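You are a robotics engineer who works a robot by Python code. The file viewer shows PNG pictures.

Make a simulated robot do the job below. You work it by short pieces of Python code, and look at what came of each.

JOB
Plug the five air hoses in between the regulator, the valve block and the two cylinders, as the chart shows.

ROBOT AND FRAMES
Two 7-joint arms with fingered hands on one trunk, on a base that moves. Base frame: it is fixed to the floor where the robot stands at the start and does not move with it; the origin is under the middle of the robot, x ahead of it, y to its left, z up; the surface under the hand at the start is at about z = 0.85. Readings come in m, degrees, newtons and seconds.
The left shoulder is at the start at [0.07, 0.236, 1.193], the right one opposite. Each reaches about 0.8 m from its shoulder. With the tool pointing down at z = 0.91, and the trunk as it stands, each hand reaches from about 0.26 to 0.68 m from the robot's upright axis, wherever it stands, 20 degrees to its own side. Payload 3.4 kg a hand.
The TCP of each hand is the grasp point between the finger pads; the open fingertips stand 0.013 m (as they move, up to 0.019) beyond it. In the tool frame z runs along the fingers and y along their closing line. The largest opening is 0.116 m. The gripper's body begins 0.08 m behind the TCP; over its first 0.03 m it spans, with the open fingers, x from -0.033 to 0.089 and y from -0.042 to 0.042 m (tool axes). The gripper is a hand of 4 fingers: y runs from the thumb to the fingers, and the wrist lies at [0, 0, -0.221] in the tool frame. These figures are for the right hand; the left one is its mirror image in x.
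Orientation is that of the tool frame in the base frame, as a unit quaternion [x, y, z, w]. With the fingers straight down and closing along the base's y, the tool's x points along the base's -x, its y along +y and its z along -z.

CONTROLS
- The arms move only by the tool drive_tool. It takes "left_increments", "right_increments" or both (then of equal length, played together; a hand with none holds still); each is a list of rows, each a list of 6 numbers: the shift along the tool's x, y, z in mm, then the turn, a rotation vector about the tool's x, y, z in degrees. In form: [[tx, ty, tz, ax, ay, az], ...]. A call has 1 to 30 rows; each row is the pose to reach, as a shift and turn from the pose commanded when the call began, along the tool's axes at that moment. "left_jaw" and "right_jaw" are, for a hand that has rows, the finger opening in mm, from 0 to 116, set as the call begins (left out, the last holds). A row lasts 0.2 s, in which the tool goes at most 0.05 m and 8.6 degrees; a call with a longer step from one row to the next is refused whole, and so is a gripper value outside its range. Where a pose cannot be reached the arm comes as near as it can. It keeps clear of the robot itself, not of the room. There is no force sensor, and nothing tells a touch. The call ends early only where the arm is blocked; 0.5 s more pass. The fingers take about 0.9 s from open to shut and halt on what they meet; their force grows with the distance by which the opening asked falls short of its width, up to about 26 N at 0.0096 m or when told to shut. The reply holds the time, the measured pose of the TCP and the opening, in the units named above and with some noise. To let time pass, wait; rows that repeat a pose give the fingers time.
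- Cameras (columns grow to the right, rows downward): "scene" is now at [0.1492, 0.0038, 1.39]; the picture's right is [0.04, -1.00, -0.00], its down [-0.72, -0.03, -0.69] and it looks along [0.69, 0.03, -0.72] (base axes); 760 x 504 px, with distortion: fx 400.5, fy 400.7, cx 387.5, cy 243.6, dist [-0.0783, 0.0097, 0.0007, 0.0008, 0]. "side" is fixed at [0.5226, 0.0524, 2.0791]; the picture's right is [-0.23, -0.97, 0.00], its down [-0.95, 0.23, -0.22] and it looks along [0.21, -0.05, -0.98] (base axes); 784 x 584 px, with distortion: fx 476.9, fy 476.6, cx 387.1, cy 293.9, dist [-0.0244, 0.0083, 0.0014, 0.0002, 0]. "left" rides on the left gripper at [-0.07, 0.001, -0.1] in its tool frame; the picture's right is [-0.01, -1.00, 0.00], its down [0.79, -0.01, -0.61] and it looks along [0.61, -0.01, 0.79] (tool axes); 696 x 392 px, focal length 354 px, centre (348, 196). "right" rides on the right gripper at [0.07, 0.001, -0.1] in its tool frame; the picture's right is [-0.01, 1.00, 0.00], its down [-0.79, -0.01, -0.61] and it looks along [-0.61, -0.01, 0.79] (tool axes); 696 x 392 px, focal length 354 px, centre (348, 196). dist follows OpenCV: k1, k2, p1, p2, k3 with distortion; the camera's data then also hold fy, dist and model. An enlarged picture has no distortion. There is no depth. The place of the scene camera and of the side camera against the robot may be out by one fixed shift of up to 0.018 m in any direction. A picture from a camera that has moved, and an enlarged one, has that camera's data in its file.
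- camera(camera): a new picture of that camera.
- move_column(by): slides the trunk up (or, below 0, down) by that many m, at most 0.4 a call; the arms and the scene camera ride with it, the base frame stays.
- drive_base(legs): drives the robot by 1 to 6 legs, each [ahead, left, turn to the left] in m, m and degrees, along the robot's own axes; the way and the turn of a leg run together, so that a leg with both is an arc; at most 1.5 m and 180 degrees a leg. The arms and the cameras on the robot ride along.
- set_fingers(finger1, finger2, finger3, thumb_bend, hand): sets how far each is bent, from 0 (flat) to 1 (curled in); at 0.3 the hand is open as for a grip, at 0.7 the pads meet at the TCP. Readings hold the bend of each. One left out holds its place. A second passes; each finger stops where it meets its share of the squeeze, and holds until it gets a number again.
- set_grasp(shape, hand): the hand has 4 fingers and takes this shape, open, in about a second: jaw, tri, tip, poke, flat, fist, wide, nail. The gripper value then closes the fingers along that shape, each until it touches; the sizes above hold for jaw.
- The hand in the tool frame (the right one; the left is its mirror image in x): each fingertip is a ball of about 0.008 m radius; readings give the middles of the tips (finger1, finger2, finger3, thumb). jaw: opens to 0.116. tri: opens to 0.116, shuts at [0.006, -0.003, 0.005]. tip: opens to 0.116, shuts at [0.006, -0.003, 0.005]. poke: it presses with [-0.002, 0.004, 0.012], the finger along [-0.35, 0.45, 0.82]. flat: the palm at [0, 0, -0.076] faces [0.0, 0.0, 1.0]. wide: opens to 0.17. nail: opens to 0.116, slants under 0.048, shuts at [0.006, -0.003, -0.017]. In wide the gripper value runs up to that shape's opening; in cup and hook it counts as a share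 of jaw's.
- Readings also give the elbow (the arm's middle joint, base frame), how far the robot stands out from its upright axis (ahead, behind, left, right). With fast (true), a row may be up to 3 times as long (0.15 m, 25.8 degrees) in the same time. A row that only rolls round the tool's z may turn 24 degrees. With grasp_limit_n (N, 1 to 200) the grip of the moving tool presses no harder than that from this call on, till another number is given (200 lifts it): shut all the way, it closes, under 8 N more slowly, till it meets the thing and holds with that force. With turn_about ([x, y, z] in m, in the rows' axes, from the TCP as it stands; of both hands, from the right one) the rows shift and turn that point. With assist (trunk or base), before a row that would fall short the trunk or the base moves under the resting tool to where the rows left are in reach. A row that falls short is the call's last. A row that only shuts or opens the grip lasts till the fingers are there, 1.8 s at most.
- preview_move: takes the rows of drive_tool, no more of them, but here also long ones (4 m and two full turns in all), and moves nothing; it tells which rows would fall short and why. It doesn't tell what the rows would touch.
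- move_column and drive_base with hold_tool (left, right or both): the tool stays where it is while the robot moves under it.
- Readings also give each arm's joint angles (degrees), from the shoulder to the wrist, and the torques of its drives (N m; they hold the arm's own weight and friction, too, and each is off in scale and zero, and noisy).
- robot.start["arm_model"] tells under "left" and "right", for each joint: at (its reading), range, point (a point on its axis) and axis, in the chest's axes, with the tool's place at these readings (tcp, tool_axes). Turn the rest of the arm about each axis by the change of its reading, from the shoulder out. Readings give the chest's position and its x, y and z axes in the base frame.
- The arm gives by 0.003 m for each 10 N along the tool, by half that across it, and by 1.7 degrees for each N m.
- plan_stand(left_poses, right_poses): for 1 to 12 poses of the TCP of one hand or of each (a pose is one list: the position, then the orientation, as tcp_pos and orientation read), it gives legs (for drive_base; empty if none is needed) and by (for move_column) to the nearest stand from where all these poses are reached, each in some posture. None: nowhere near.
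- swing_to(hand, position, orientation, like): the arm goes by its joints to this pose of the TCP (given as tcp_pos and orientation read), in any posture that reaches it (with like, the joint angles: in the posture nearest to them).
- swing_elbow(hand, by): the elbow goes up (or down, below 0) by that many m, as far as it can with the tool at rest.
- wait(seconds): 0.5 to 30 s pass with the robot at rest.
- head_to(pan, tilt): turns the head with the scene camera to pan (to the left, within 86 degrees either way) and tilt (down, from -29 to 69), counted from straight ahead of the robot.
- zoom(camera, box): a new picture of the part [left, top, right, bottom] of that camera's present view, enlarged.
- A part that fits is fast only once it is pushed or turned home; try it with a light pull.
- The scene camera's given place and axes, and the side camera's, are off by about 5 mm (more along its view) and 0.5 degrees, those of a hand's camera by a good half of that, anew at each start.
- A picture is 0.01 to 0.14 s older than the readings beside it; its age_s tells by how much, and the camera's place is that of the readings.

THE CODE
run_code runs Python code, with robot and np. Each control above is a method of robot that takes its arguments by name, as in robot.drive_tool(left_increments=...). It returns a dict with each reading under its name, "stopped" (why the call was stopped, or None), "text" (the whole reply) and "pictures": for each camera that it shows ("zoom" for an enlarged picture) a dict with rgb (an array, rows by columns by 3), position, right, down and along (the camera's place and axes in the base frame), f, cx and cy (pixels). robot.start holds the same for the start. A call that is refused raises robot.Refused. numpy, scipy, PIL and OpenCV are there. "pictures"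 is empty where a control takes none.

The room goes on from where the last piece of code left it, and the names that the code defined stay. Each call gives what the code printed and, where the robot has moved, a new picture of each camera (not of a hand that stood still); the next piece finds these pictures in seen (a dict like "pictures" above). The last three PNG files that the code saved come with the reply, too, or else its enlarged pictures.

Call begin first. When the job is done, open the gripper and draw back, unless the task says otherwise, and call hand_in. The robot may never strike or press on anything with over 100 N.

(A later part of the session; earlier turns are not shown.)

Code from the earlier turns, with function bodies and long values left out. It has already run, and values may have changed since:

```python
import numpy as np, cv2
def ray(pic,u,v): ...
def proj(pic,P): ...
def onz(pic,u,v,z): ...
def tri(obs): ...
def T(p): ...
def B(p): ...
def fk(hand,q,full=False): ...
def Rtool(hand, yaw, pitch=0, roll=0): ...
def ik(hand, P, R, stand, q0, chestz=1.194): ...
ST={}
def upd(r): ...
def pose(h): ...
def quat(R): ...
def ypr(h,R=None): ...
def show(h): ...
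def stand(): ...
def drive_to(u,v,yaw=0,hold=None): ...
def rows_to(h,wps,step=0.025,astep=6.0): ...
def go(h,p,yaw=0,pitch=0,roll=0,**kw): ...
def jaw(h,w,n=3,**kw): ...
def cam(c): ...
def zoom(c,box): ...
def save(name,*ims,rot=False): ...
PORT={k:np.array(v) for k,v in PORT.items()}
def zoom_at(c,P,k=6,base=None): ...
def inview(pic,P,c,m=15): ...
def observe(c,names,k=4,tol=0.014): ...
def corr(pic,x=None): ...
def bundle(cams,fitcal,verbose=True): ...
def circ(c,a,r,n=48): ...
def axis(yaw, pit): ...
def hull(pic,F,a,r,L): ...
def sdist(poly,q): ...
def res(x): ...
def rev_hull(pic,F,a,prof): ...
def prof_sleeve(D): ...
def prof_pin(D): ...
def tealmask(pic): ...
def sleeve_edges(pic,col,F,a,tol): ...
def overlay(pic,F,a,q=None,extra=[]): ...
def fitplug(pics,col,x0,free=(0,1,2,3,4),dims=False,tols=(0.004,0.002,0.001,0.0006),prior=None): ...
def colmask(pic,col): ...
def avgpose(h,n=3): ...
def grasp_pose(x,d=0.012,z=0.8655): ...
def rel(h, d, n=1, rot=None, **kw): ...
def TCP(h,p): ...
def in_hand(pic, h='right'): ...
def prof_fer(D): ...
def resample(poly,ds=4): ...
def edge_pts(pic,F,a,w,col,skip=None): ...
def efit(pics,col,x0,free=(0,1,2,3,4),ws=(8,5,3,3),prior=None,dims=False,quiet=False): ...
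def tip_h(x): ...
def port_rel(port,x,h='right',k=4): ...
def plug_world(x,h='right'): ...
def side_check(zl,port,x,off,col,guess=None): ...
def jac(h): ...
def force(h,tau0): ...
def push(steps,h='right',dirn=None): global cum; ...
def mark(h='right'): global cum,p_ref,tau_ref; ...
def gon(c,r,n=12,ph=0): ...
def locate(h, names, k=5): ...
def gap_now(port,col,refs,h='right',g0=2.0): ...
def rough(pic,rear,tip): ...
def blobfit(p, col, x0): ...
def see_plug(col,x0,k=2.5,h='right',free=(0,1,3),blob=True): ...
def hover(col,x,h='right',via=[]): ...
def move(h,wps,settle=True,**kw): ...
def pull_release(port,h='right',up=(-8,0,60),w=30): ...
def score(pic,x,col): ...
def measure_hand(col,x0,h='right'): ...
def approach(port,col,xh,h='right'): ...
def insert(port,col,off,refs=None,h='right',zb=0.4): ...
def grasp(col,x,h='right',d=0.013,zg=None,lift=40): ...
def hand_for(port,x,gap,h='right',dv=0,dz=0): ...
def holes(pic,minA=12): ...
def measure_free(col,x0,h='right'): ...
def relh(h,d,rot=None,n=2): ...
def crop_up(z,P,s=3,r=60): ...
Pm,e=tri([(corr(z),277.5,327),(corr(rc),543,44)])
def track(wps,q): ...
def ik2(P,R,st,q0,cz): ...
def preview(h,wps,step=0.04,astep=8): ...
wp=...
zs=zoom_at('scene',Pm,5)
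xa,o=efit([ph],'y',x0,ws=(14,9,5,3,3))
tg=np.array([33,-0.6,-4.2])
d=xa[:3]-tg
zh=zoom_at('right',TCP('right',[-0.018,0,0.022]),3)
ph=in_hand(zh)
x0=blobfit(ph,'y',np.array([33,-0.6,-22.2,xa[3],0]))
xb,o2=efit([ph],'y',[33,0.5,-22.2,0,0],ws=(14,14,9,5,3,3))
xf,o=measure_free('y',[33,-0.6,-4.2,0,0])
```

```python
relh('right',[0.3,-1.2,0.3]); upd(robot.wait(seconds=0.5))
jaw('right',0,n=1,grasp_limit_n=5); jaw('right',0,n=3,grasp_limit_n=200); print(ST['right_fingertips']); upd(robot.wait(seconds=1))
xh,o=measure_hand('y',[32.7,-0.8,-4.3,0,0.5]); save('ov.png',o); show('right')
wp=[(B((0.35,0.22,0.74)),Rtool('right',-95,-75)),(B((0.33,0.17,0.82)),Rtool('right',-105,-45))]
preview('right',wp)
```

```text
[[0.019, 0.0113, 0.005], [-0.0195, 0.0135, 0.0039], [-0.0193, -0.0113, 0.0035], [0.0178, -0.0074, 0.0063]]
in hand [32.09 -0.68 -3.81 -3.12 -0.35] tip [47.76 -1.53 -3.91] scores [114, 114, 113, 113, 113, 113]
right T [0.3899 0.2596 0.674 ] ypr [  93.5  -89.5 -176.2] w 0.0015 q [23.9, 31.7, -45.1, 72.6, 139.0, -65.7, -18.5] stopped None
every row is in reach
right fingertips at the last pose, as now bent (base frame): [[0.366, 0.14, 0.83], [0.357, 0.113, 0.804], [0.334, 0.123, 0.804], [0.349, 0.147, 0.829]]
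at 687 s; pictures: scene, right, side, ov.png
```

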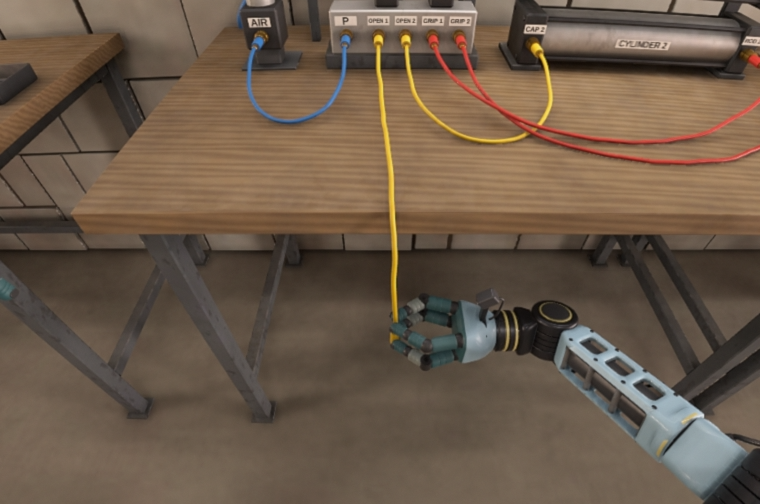

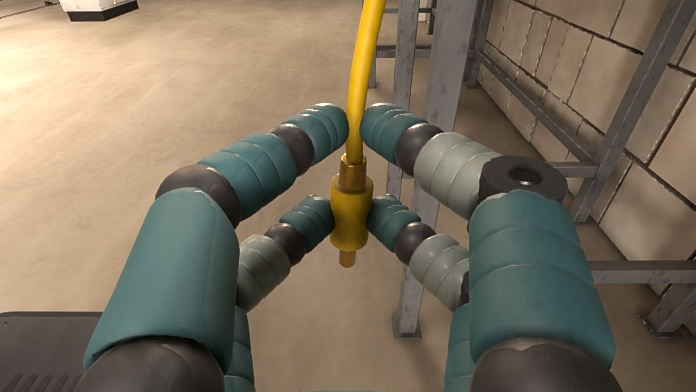

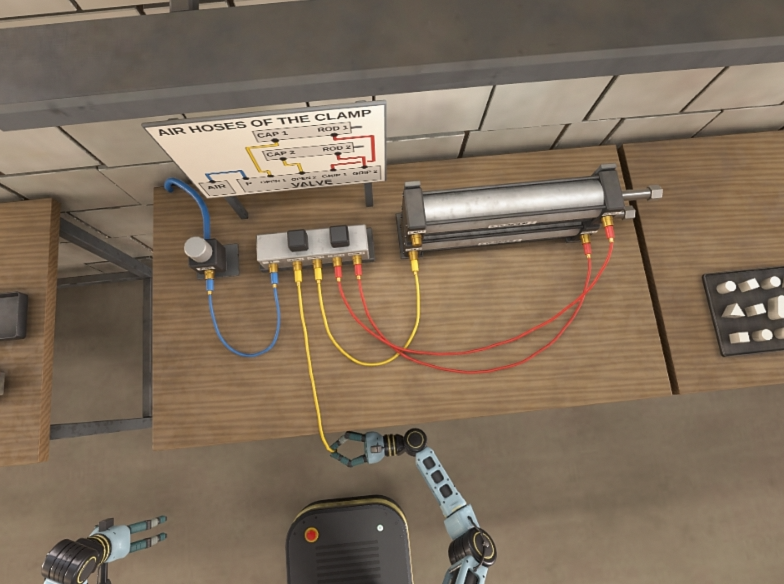

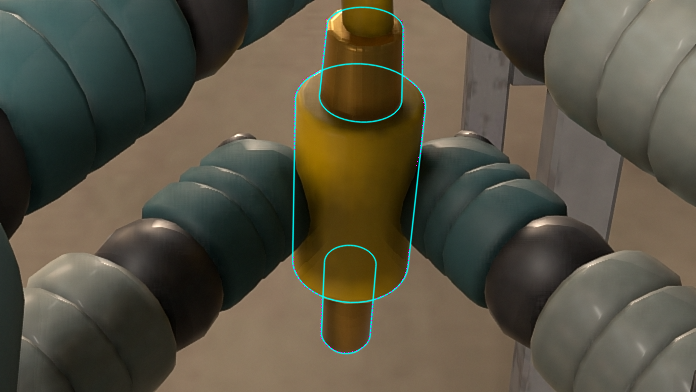

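```python
move('right',[(B((0.36,0.23,0.74)),Rtool('right',-95,-75)),(B((0.35,0.18,0.82)),Rtool('right',-105,-45))],step=0.012,astep=4); show('right')
upd(robot.move_column(by=0.10)); upd(robot.wait(seconds=0.5)); show('right')
go('right',(0.40,0.11,0.93),-105,-12,step=0.012,astep=4); show('right')
r=upd(robot.move_column(by=0.10,hold_tool='right')); print(r['stopped']); upd(robot.wait(seconds=0.5)); show('right'); show('left'); print(ST['chest position'],T(ST['right_elbow']))
xh,o=measure_hand('y',xh); save('ov.png',o)
```

```text
right T [0.3486 0.1824 0.8207] ypr [-104.9  -45.     0.3] w 0.0013 q [50.9, 71.1, -51.8, 128.9, 99.7, -56.3, 63.1] stopped None
right T [0.3493 0.1815 0.9206] ypr [-104.8  -45.     0.4] w 0.0013 q [51.4, 71.2, -52.0, 129.0, 99.9, -56.5, 63.3] stopped None
right T [0.3996 0.1121 0.9293] ypr [-104.8  -12.    -0.2] w 0.0013 q [72.3, 52.6, -59.2, 108.6, 89.8, -97.8, 67.8] stopped None
None
right T [0.4002 0.1121 0.9295] ypr [-104.8  -12.2   -0.2] w 0.0013 q [62.2, 54.2, -65.2, 108.7, 80.8, -85.6, 64.6] stopped None
left T [0.2823 0.716  1.0882] ypr [-0.5 -0.2 -0. ] w 0.116 q [94.7, 96.0, -72.2, 118.3, 100.7, -109.9, -65.9] stopped None
[-0.0207, 0.303, 1.1931] [ 0.1715 -0.1486  1.1219]
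in hand [31.96 -0.56 -4.91 -2.64 -3.12] tip [47.62 -1.28 -5.77] scores [102, 102, 102, 102, 102, 102]
at 699 s; pictures: scene, right, left, side, ov.png
```

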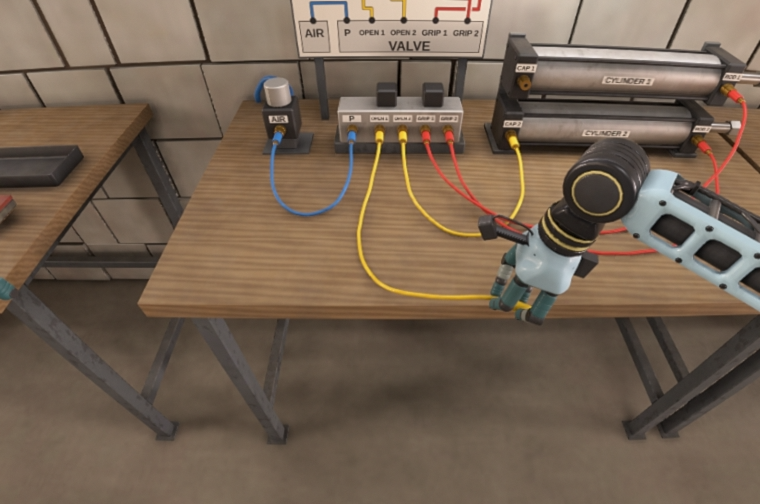

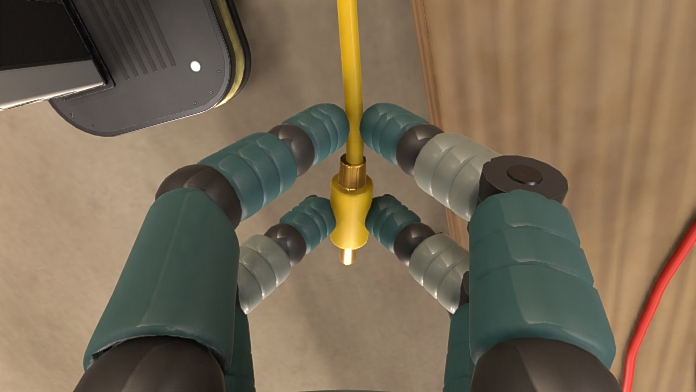

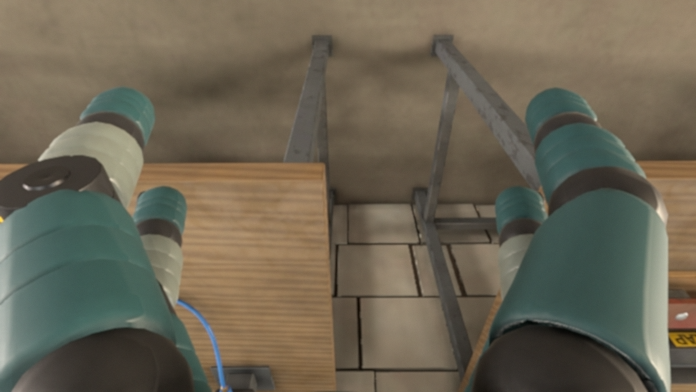

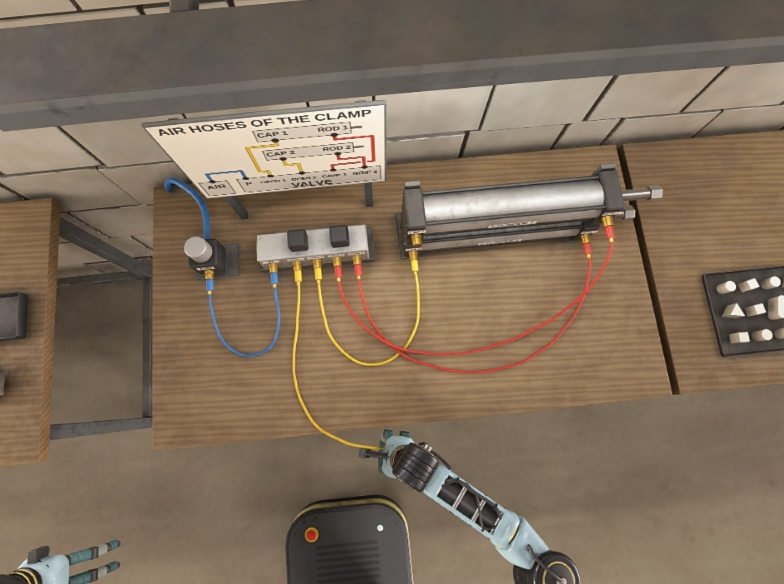

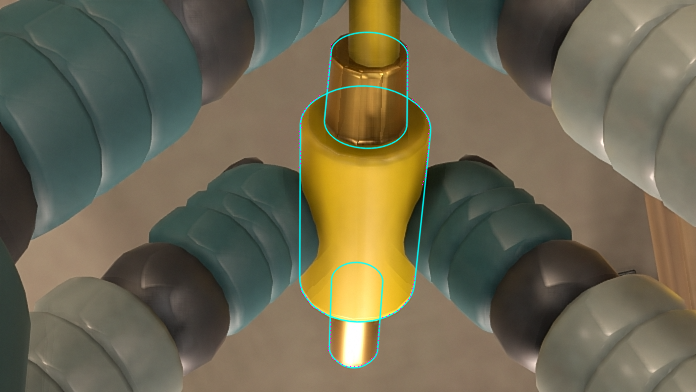

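```python
go('right',(0.48,0.06,0.98),-88,0,step=0.012,astep=4)
drive_to(0.08,0.25,0,hold='right'); upd(robot.wait(seconds=0.5)); show('right')
go('right',(0.61,0.015,1.02),-48,0,step=0.012,astep=4)
drive_to(0.205,0.20,0,hold='right'); upd(robot.wait(seconds=1)); show('right')
xh,o=measure_hand('y',xh)
move('right',[(B((0.70,0.0,1.035)),Rtool('right',-15)),hand_for('CAP1',xh,0.04)],step=0.012,astep=4); show('right')
xh,off=approach('CAP1','y',xh); show('right')
```

```text
stand [ 0.0847  0.2521 -0.65  ] None
right T [0.4812 0.0566 0.9795] ypr [-88.    0.4  -0.1] w 0.0013 q [69.1, 54.8, -65.7, 122.3, 83.4, -102.4, 61.6] stopped None
stand [ 0.2078  0.1965 -0.45  ] None
right T [0.6097 0.0151 1.0204] ypr [-48.    0.1   0.1] w 0.0013 q [74.4, 51.3, -63.9, 119.4, 88.0, -106.7, 23.1] stopped None
in hand [31.89 -0.58 -5.45 -2.59 -3.86] tip [47.54 -1.29 -6.51] scores [103, 103, 103, 103, 103, 103]
right T [ 0.7627 -0.0012  1.0346] ypr [2.5 3.8 0. ] w 0.0014 q [84.1, 36.0, -70.0, 80.9, 80.0, -102.4, -50.7] stopped None
in hand [31.23 -0.62 -6.05 -2.43 -5.29] tip [46.85 -1.28 -7.5 ] scores [103, 102, 102, 102, 102, 101]
in hand [31.06 -0.63 -8.8  -3.25 -8.82] tip [ 46.55  -1.51 -11.21] scores [94, 94, 94, 94, 94, 52]
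port - tip (img) [10.19  1.66  1.35] (kin) [10.68  1.01  2.06] ring d 9.98 plug dir [-0.15  0.02]
right T [ 0.7909 -0.0026  1.0332] ypr [3.1 8.8 0.1] w 0.0011 q [84.2, 34.8, -70.1, 77.5, 76.2, -97.8, -53.9] stopped None
at 722 s; pictures: scene, right, left, side, ov.png
```

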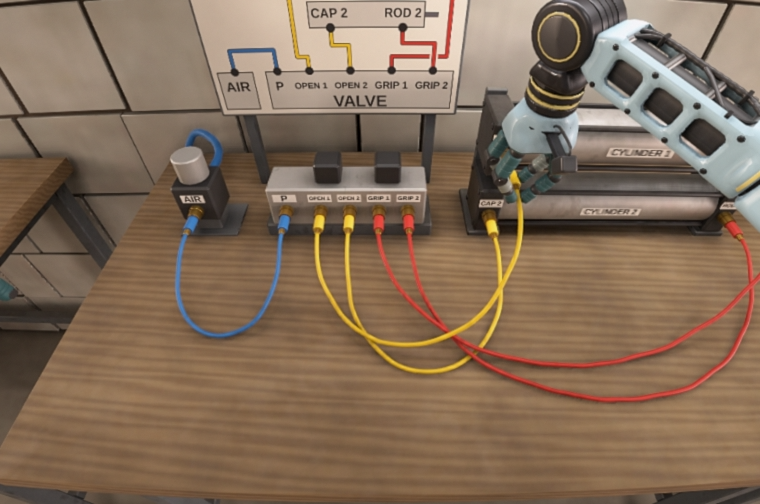

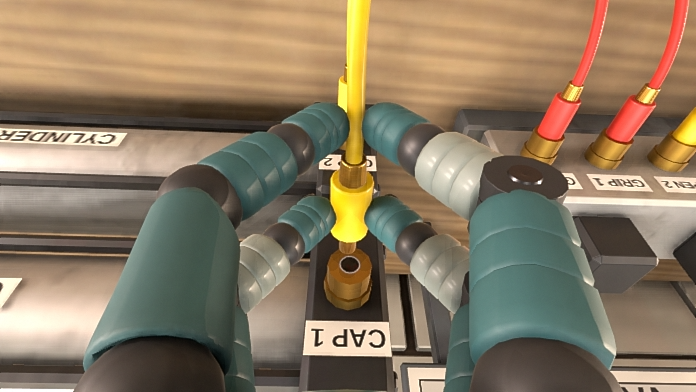

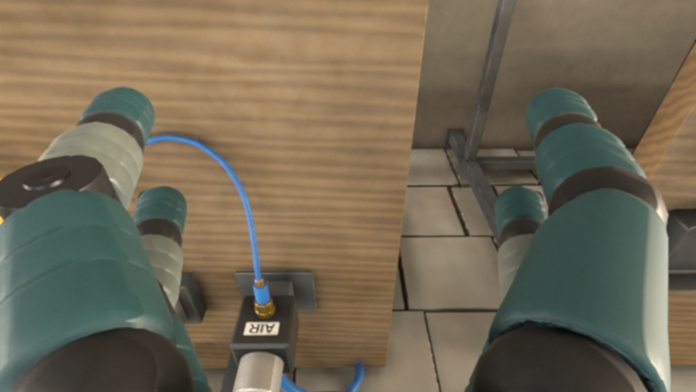

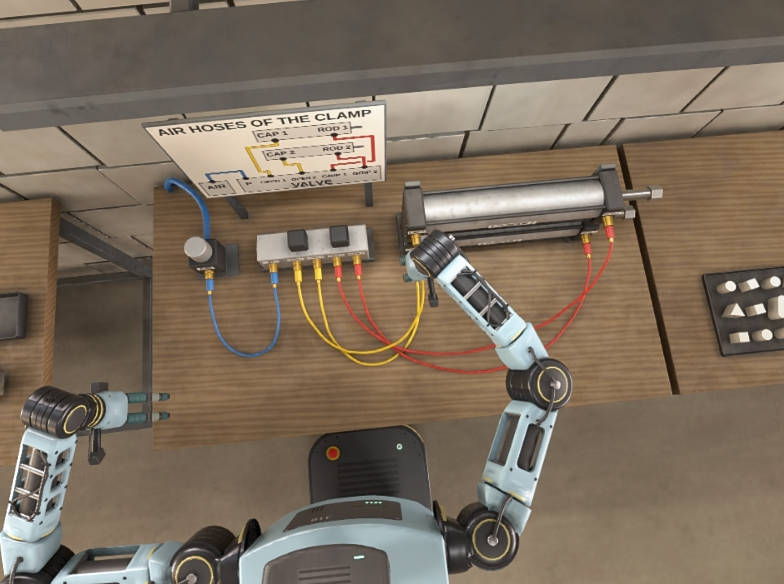

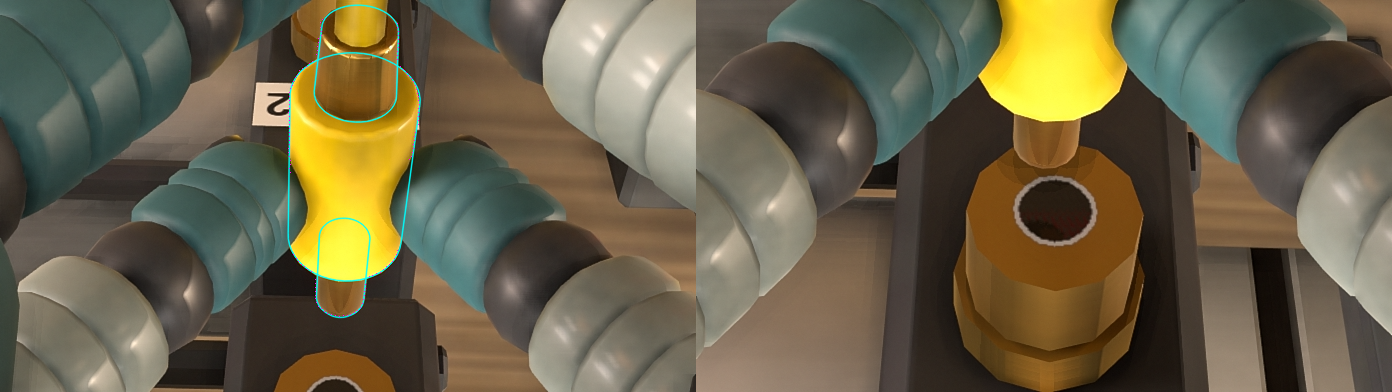

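```python
zh=zoom_at('right',TCP('right',[-0.018,0,0.005]),3); xh,o=efit([in_hand(zh)],'y',xh,ws=(14,9,4,3))
off,zz=port_rel('CAP1',xh)
if abs(ypr('right')[1]+xh[4])<4:
    rel('right',[off[0]-2.5,off[1],off[2]+0.7],n=2); mark()
    za=zoom_at('right',B(PORT['CAP1']-[0.004,0,0]),4)
    for s in [3,3,3,3,2.5,1.5]:
        push([s])
        if force('right',tau_ref)[0]>9: break
    zb_=zoom_at('right',B(PORT['CAP1']-[0.012,0,0]),3); save('ov.png',za,zb_)
else: save('ov.png',o[0],zz)
```

```text
efit [31.13 -0.65 -8.89 -3.22 -8.82] tip [ 46.6  -1.5 -11.3] med 0.28 [[76, 26, 20]] 
port - tip (img) [10.11  1.66  1.43] (kin) [10.6   1.01  2.14] ring d 9.98 plug dir [-0.12  0.02]
cmd 3.0 moved [ 1.5 -2.3 -0.4] F [-0.7 -0.1  0.7] ypr [3.1 8.8 0.1] 
cmd 6.0 moved [ 4.  -0.6  0.1] F [-0.2  0.2  0.7] ypr [3.  8.7 0.1] 
cmd 9.0 moved [ 6.3 -2.5  2. ] F [3.6 0.1 0.2] ypr [3.  8.7 0.1] 
cmd 12.0 moved [10.2 -0.9 -0.3] F [ 3.3 -0.5 -0.7] ypr [3.  8.7 0.1] 
cmd 14.5 moved [13.  -2.5  0. ] F [ 5.4 -0.2 -0.6] ypr [3.  8.7 0.1] 
cmd 16.0 moved [12.9 -2.1  0.7] F [ 7.5 -0.1 -0.7] ypr [3.2 8.6 0.2]
at 727 s; pictures: scene, right, side, ov.png
```

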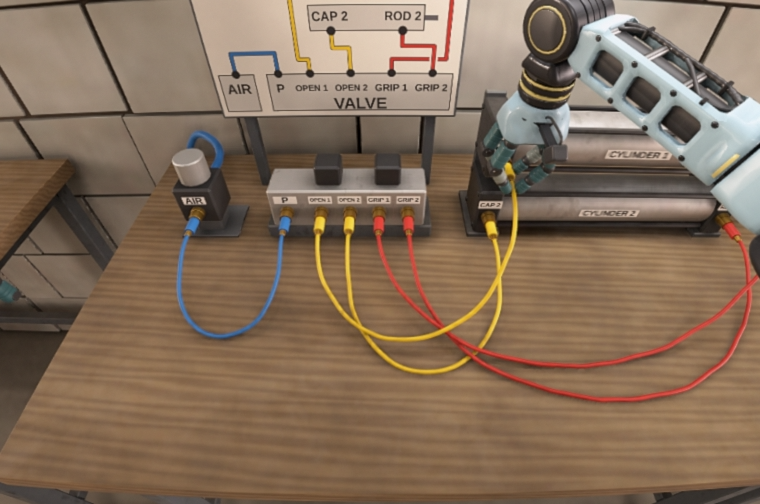

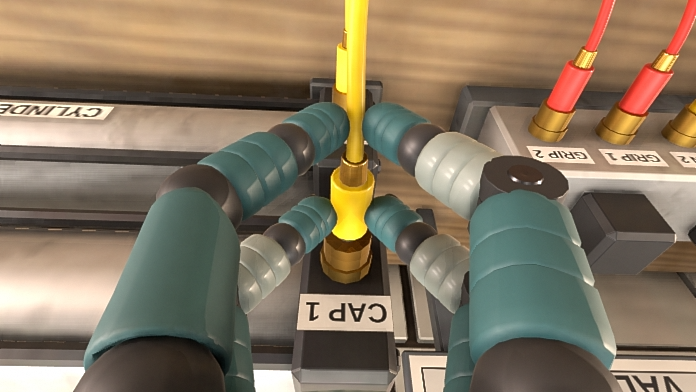

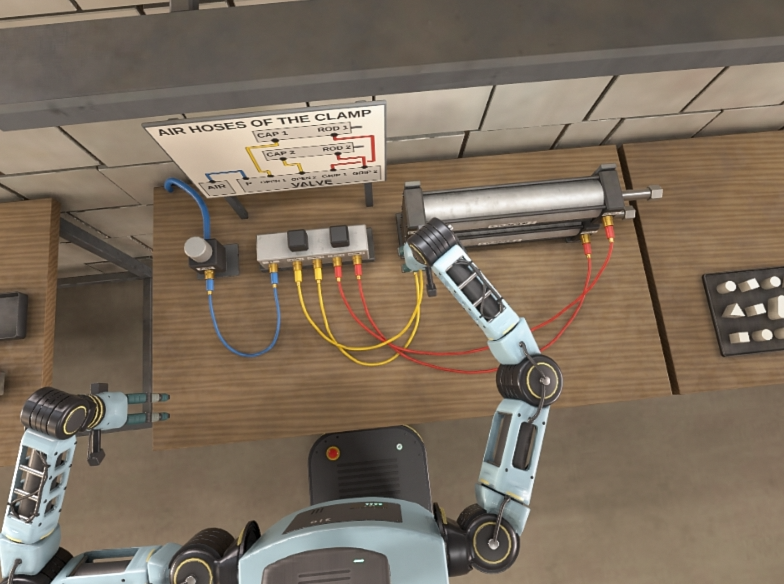

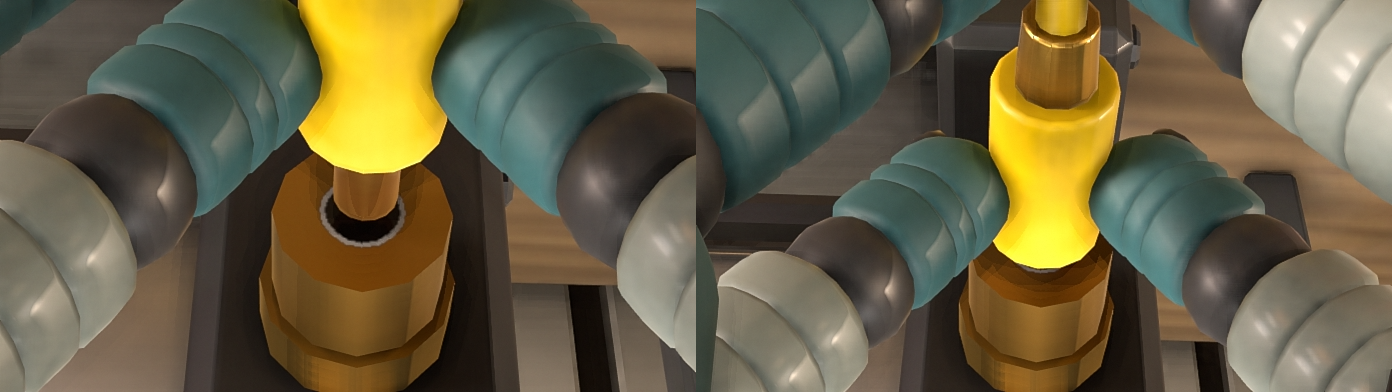

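```python
push([-2,-1]); jaw('right',25,n=4); upd(robot.wait(seconds=0.5))
xf,o=measure_free('y',[30.5,-0.7,-8.5,-3,-7]); show('right'); save('ov.png',o)
```

```text
cmd 14.0 moved [12.9 -2.   0.6] F [ 5.1 -0.3 -1.5] ypr [3.1 8.8 0.1] 
cmd 13.0 moved [12.5 -1.8  0.7] F [ 2.5 -0.  -1.3] ypr [3.1 8.8 0.1] 
free [30.61 -0.66 -9.47 -3.28 -6.74] [123, 122, 122, 122, 122]
right T [ 0.812  -0.001   1.0363] ypr [3.1 8.8 0.1] w 0.0254 q [85.5, 30.8, -71.1, 69.6, 75.6, -96.5, -57.5] stopped None
at 730 s; pictures: scene, right, side, ov.png
```

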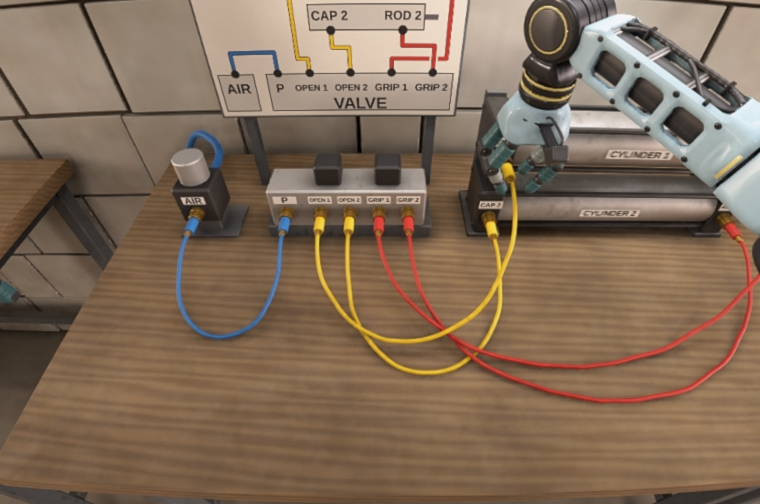

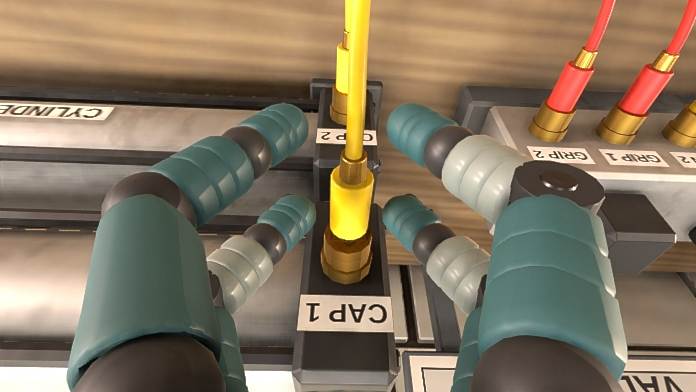

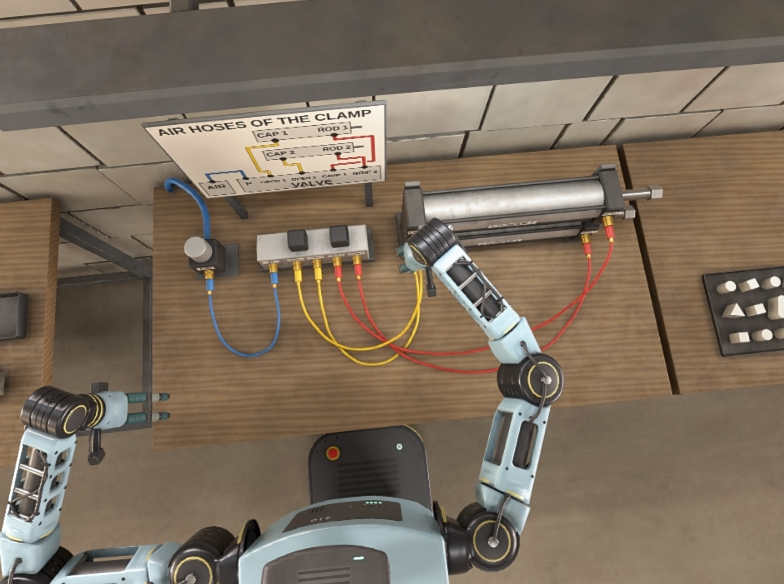

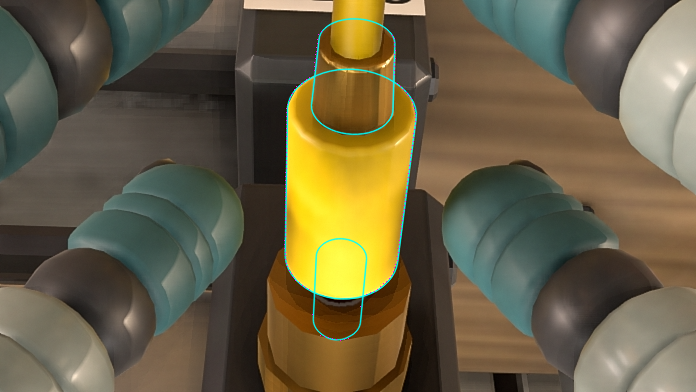

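```python
relh('right',[-2.3,1.3,-2.3],rot=[0,5,-2.8]); upd(robot.wait(seconds=0.5))
xf,o=measure_free('y',[33.5,-0.6,-4.3,-0.5,-1.7])
jaw('right',0,n=1,grasp_limit_n=5); jaw('right',0,n=3,grasp_limit_n=200); print(ST['right_fingertips'])
mark()
for s in [2,2,2,1.5,1.5,1.5,1.5]:
    push([s])
    if force('right',tau_ref)[0]>20: break
zb_=zoom_at('right',B(PORT['CAP1']-[0.010,0,0]),3); save('ov.png',o,zb_)
```

```text
free [34.04 -0.03 -4.58 -0.63 -2.83] [127, 127, 127, 126, 126]
[[0.0184, 0.0085, 0.0058], [-0.0188, 0.0139, 0.0035], [-0.0189, -0.0109, 0.0044], [0.0193, -0.0061, 0.0064]]
cmd 2.0 moved [0.3 0.1 0. ] F [5.1 1.  0.7] ypr [0.5 4.1 0.2] 
cmd 4.0 moved [0.8 1.2 0.2] F [11.4  0.3  1.2] ypr [0.4 3.8 0.2] 
cmd 6.0 moved [2.1 1.1 0.9] F [14.1 -0.4  1.4] ypr [0.4 3.7 0.2] 
cmd 7.5 moved [ 2.3 -0.6  0.3] F [16.6 -0.4  2. ] ypr [0.5 3.7 0.2] 
cmd 9.0 moved [ 2.6 -0.7  0.2] F [17.8 -0.1  0.3] ypr [0.5 3.7 0.2] 
cmd 10.5 moved [6.1 0.2 1.1] F [15.6  0.2  1.3] ypr [0.6 3.5 0.2] 
cmd 12.0 moved [6.2 0.3 1.1] F [16.5  1.6  0.4] ypr [0.5 3.7 0.2]
at 737 s; pictures: scene, right, side, ov.png
```

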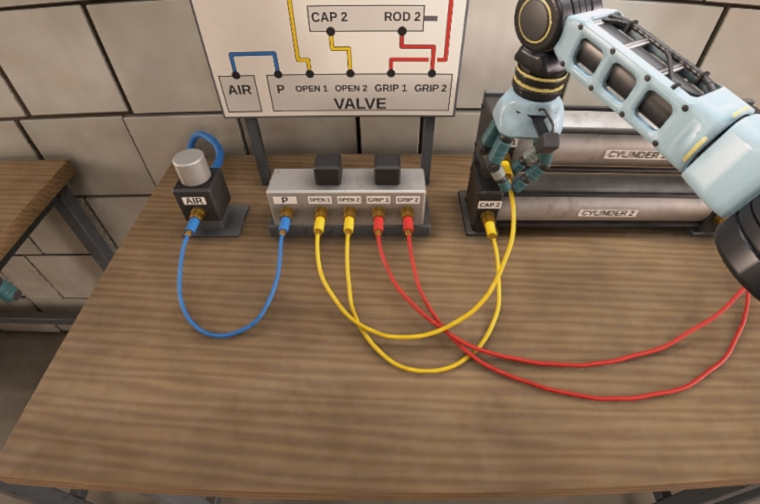

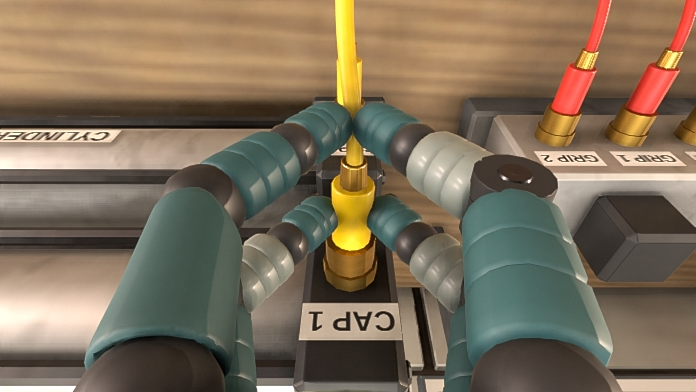

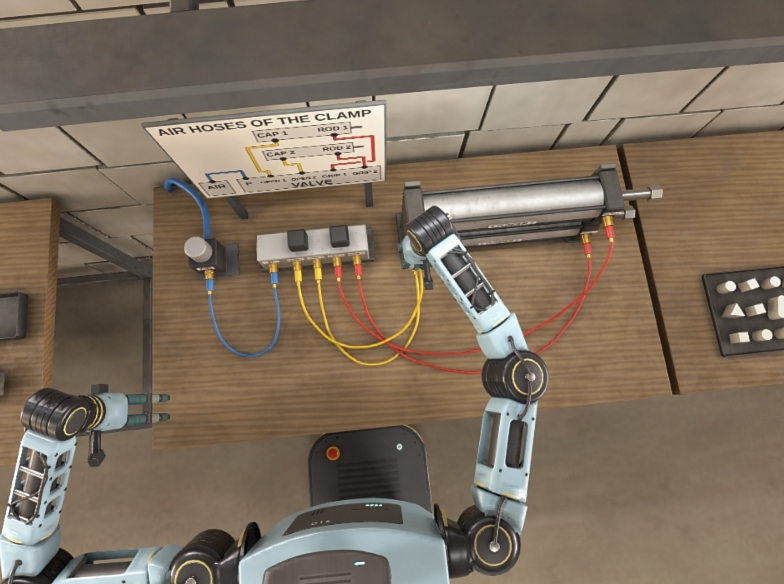

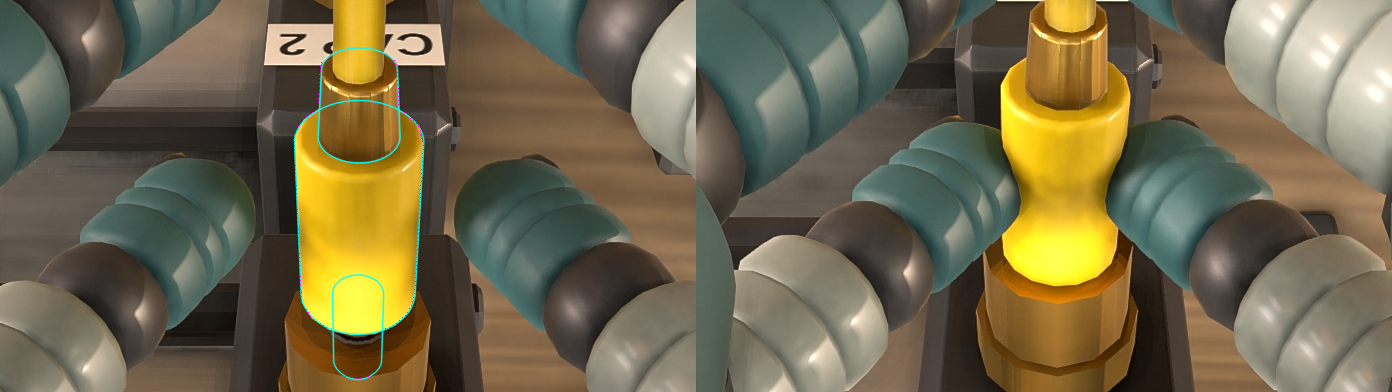

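```python
z1,z2=pull_release('CAP1',w=28,up=(-10,0,50)); save('ov0.png',z1,z2)
move('right',[(B((0.72,-0.03,1.11)),Rtool('right',0)),(B((0.56,-0.2,1.10)),Rtool('right',0))]); jaw('right',116)
drive_to(0.0,0.12,0); upd(robot.wait(seconds=10)); show('right'); show('left')
rows=[]
for names in (['AIR','P','OPEN1','OPEN2','GRIP1'],['GRIP2','CAP1','CAP2','ROD1','ROD2']):
    ims=[]
    for nm in names:
        P=B(PORT[nm]+[-0.012,0.013,0.018]); z=zoom_at('side',P,6); im=crop_up(z,P,2,75).copy(); cv2.putText(im,nm,(4,290),cv2.FONT_HERSHEY_SIMPLEX,0.7,(255,255,255),2); ims.append(im)
    rows.append(np.hstack(ims))
save('joints.png',np.vstack(rows))
z=zoom('side',[170,190,660,420]); z2=zoom('scene',[130,60,690,300]); save('all.png',z,z2)
```

```text
cmd 9.0 moved [6.1 0.4 1.1] F [12.2  1.8  0.5] ypr [0.5 3.8 0.2] 
cmd 7.5 moved [5.9 0.3 1. ] F [ 8.8  2.1 -2.3] ypr [0.5 3.9 0.2] 
cmd 6.0 moved [5.6 0.4 0.9] F [ 3.2  1.7 -2.9] ypr [0.4 4.  0.2] 
cmd 4.5 moved [4.  1.  0.5] F [-0.5  2.2 -1.9] ypr [0.4 4.1 0.2] 
cmd 3.0 moved [3.8 0.9 0.5] F [-3.7  1.  -1.5] ypr [0.5 4.2 0.3] 
cmd 4.5 moved [3.8 0.9 0.5] F [-2.6  0.8 -0.1] ypr [0.5 4.2 0.3] 
stand [-0.0011  0.1203 -0.75  ] None
right T [ 0.353  -0.2765  1.0995] ypr [ 0.  -0.4  0.1] w 0.116 q [100.1, 89.2, -76.2, 116.4, 101.3, -111.4, -61.2] stopped None
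left T [0.3414 0.5403 1.0897] ypr [-0.5 -0.2 -0. ] w 0.116 q [94.7, 96.0, -72.2, 118.4, 100.7, -110.0, -65.8] stopped None
at 762 s; pictures: scene, right, left, side, ov0.png, joints.png, all.png
```

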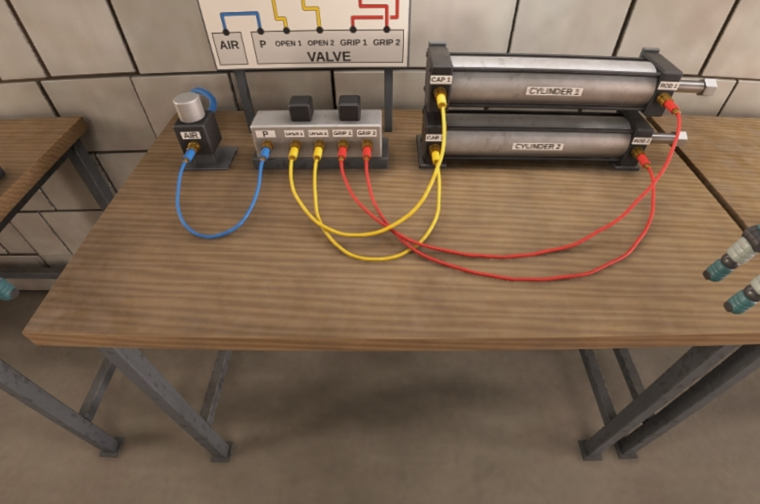

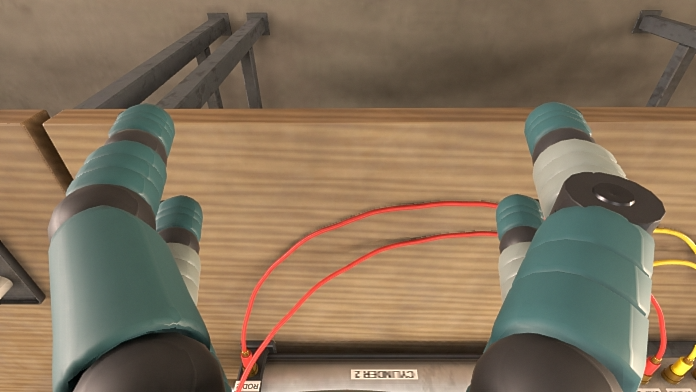

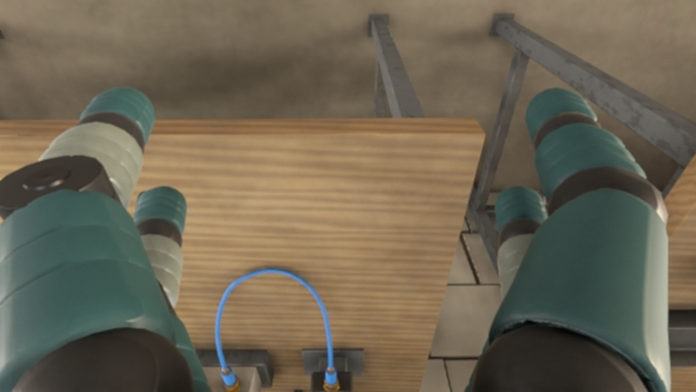

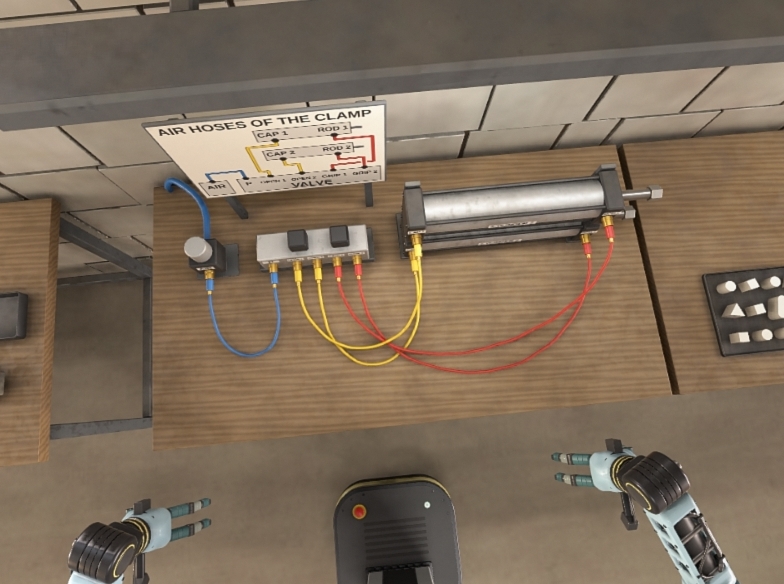

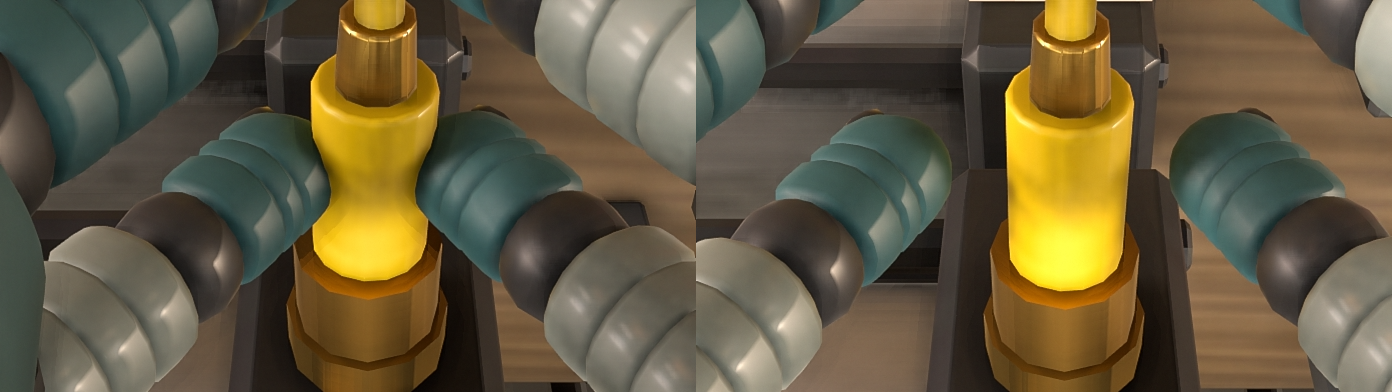

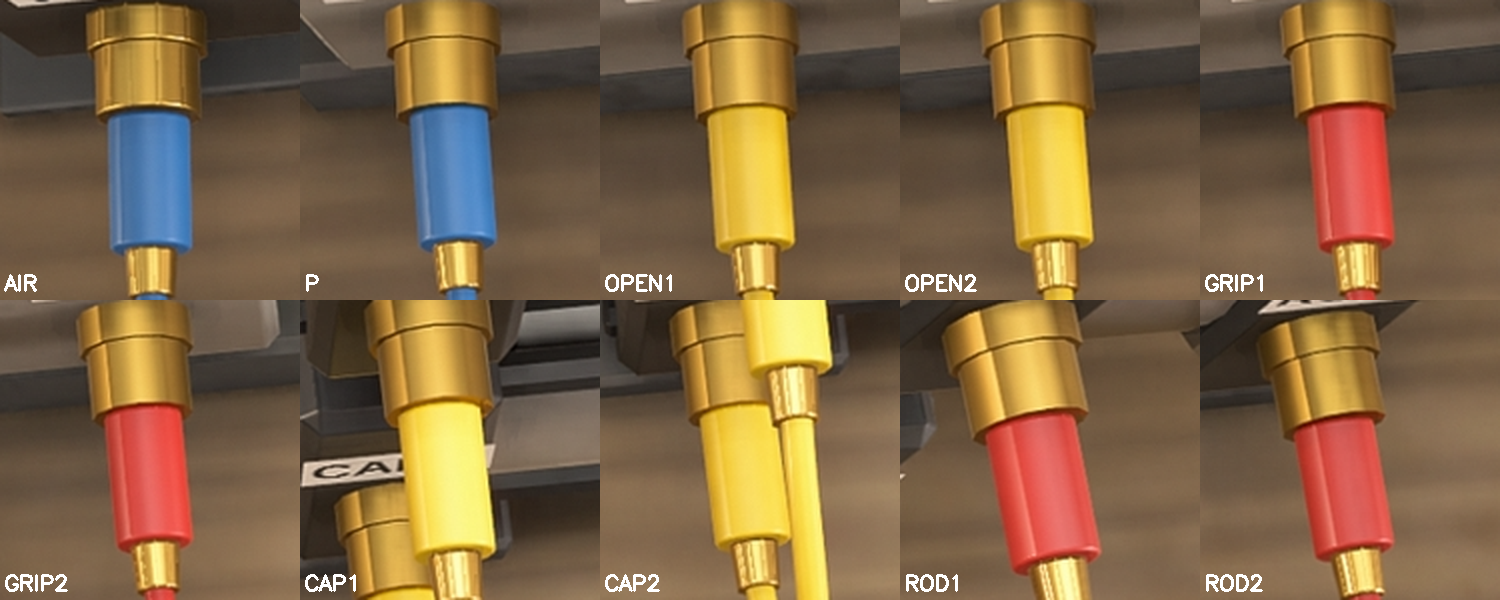

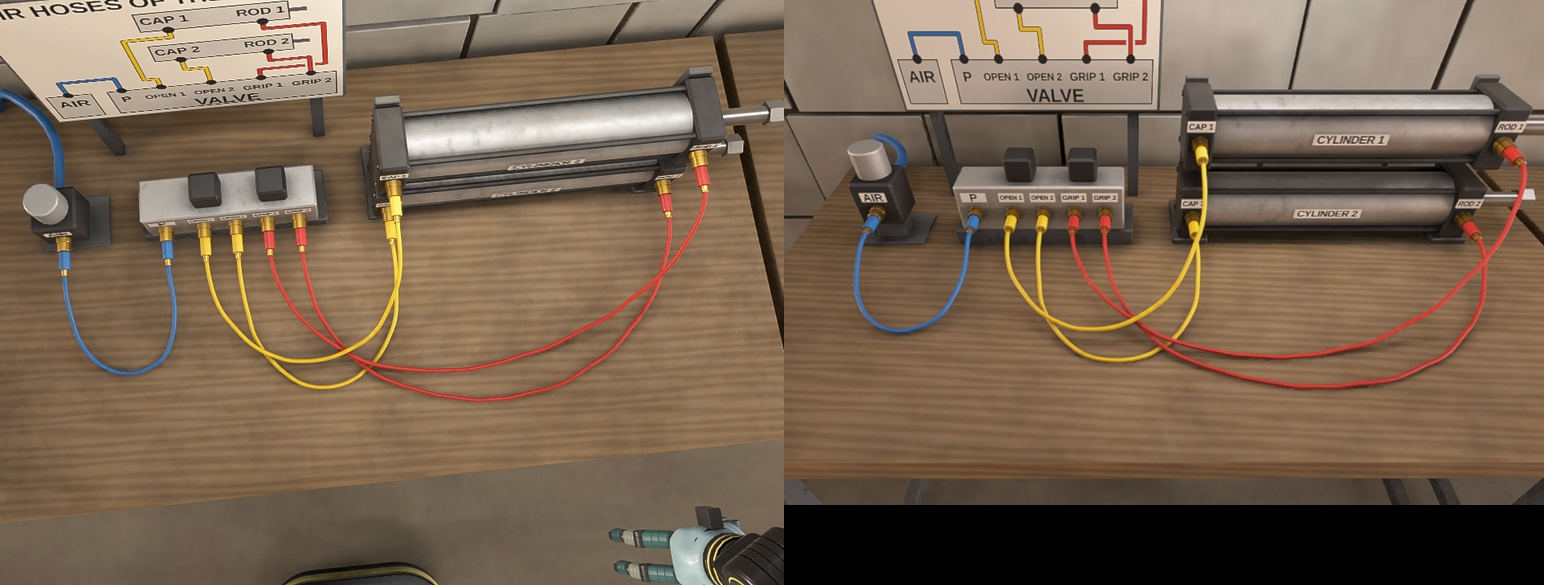

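Request:
hand_in()

```text
Handed in.
```

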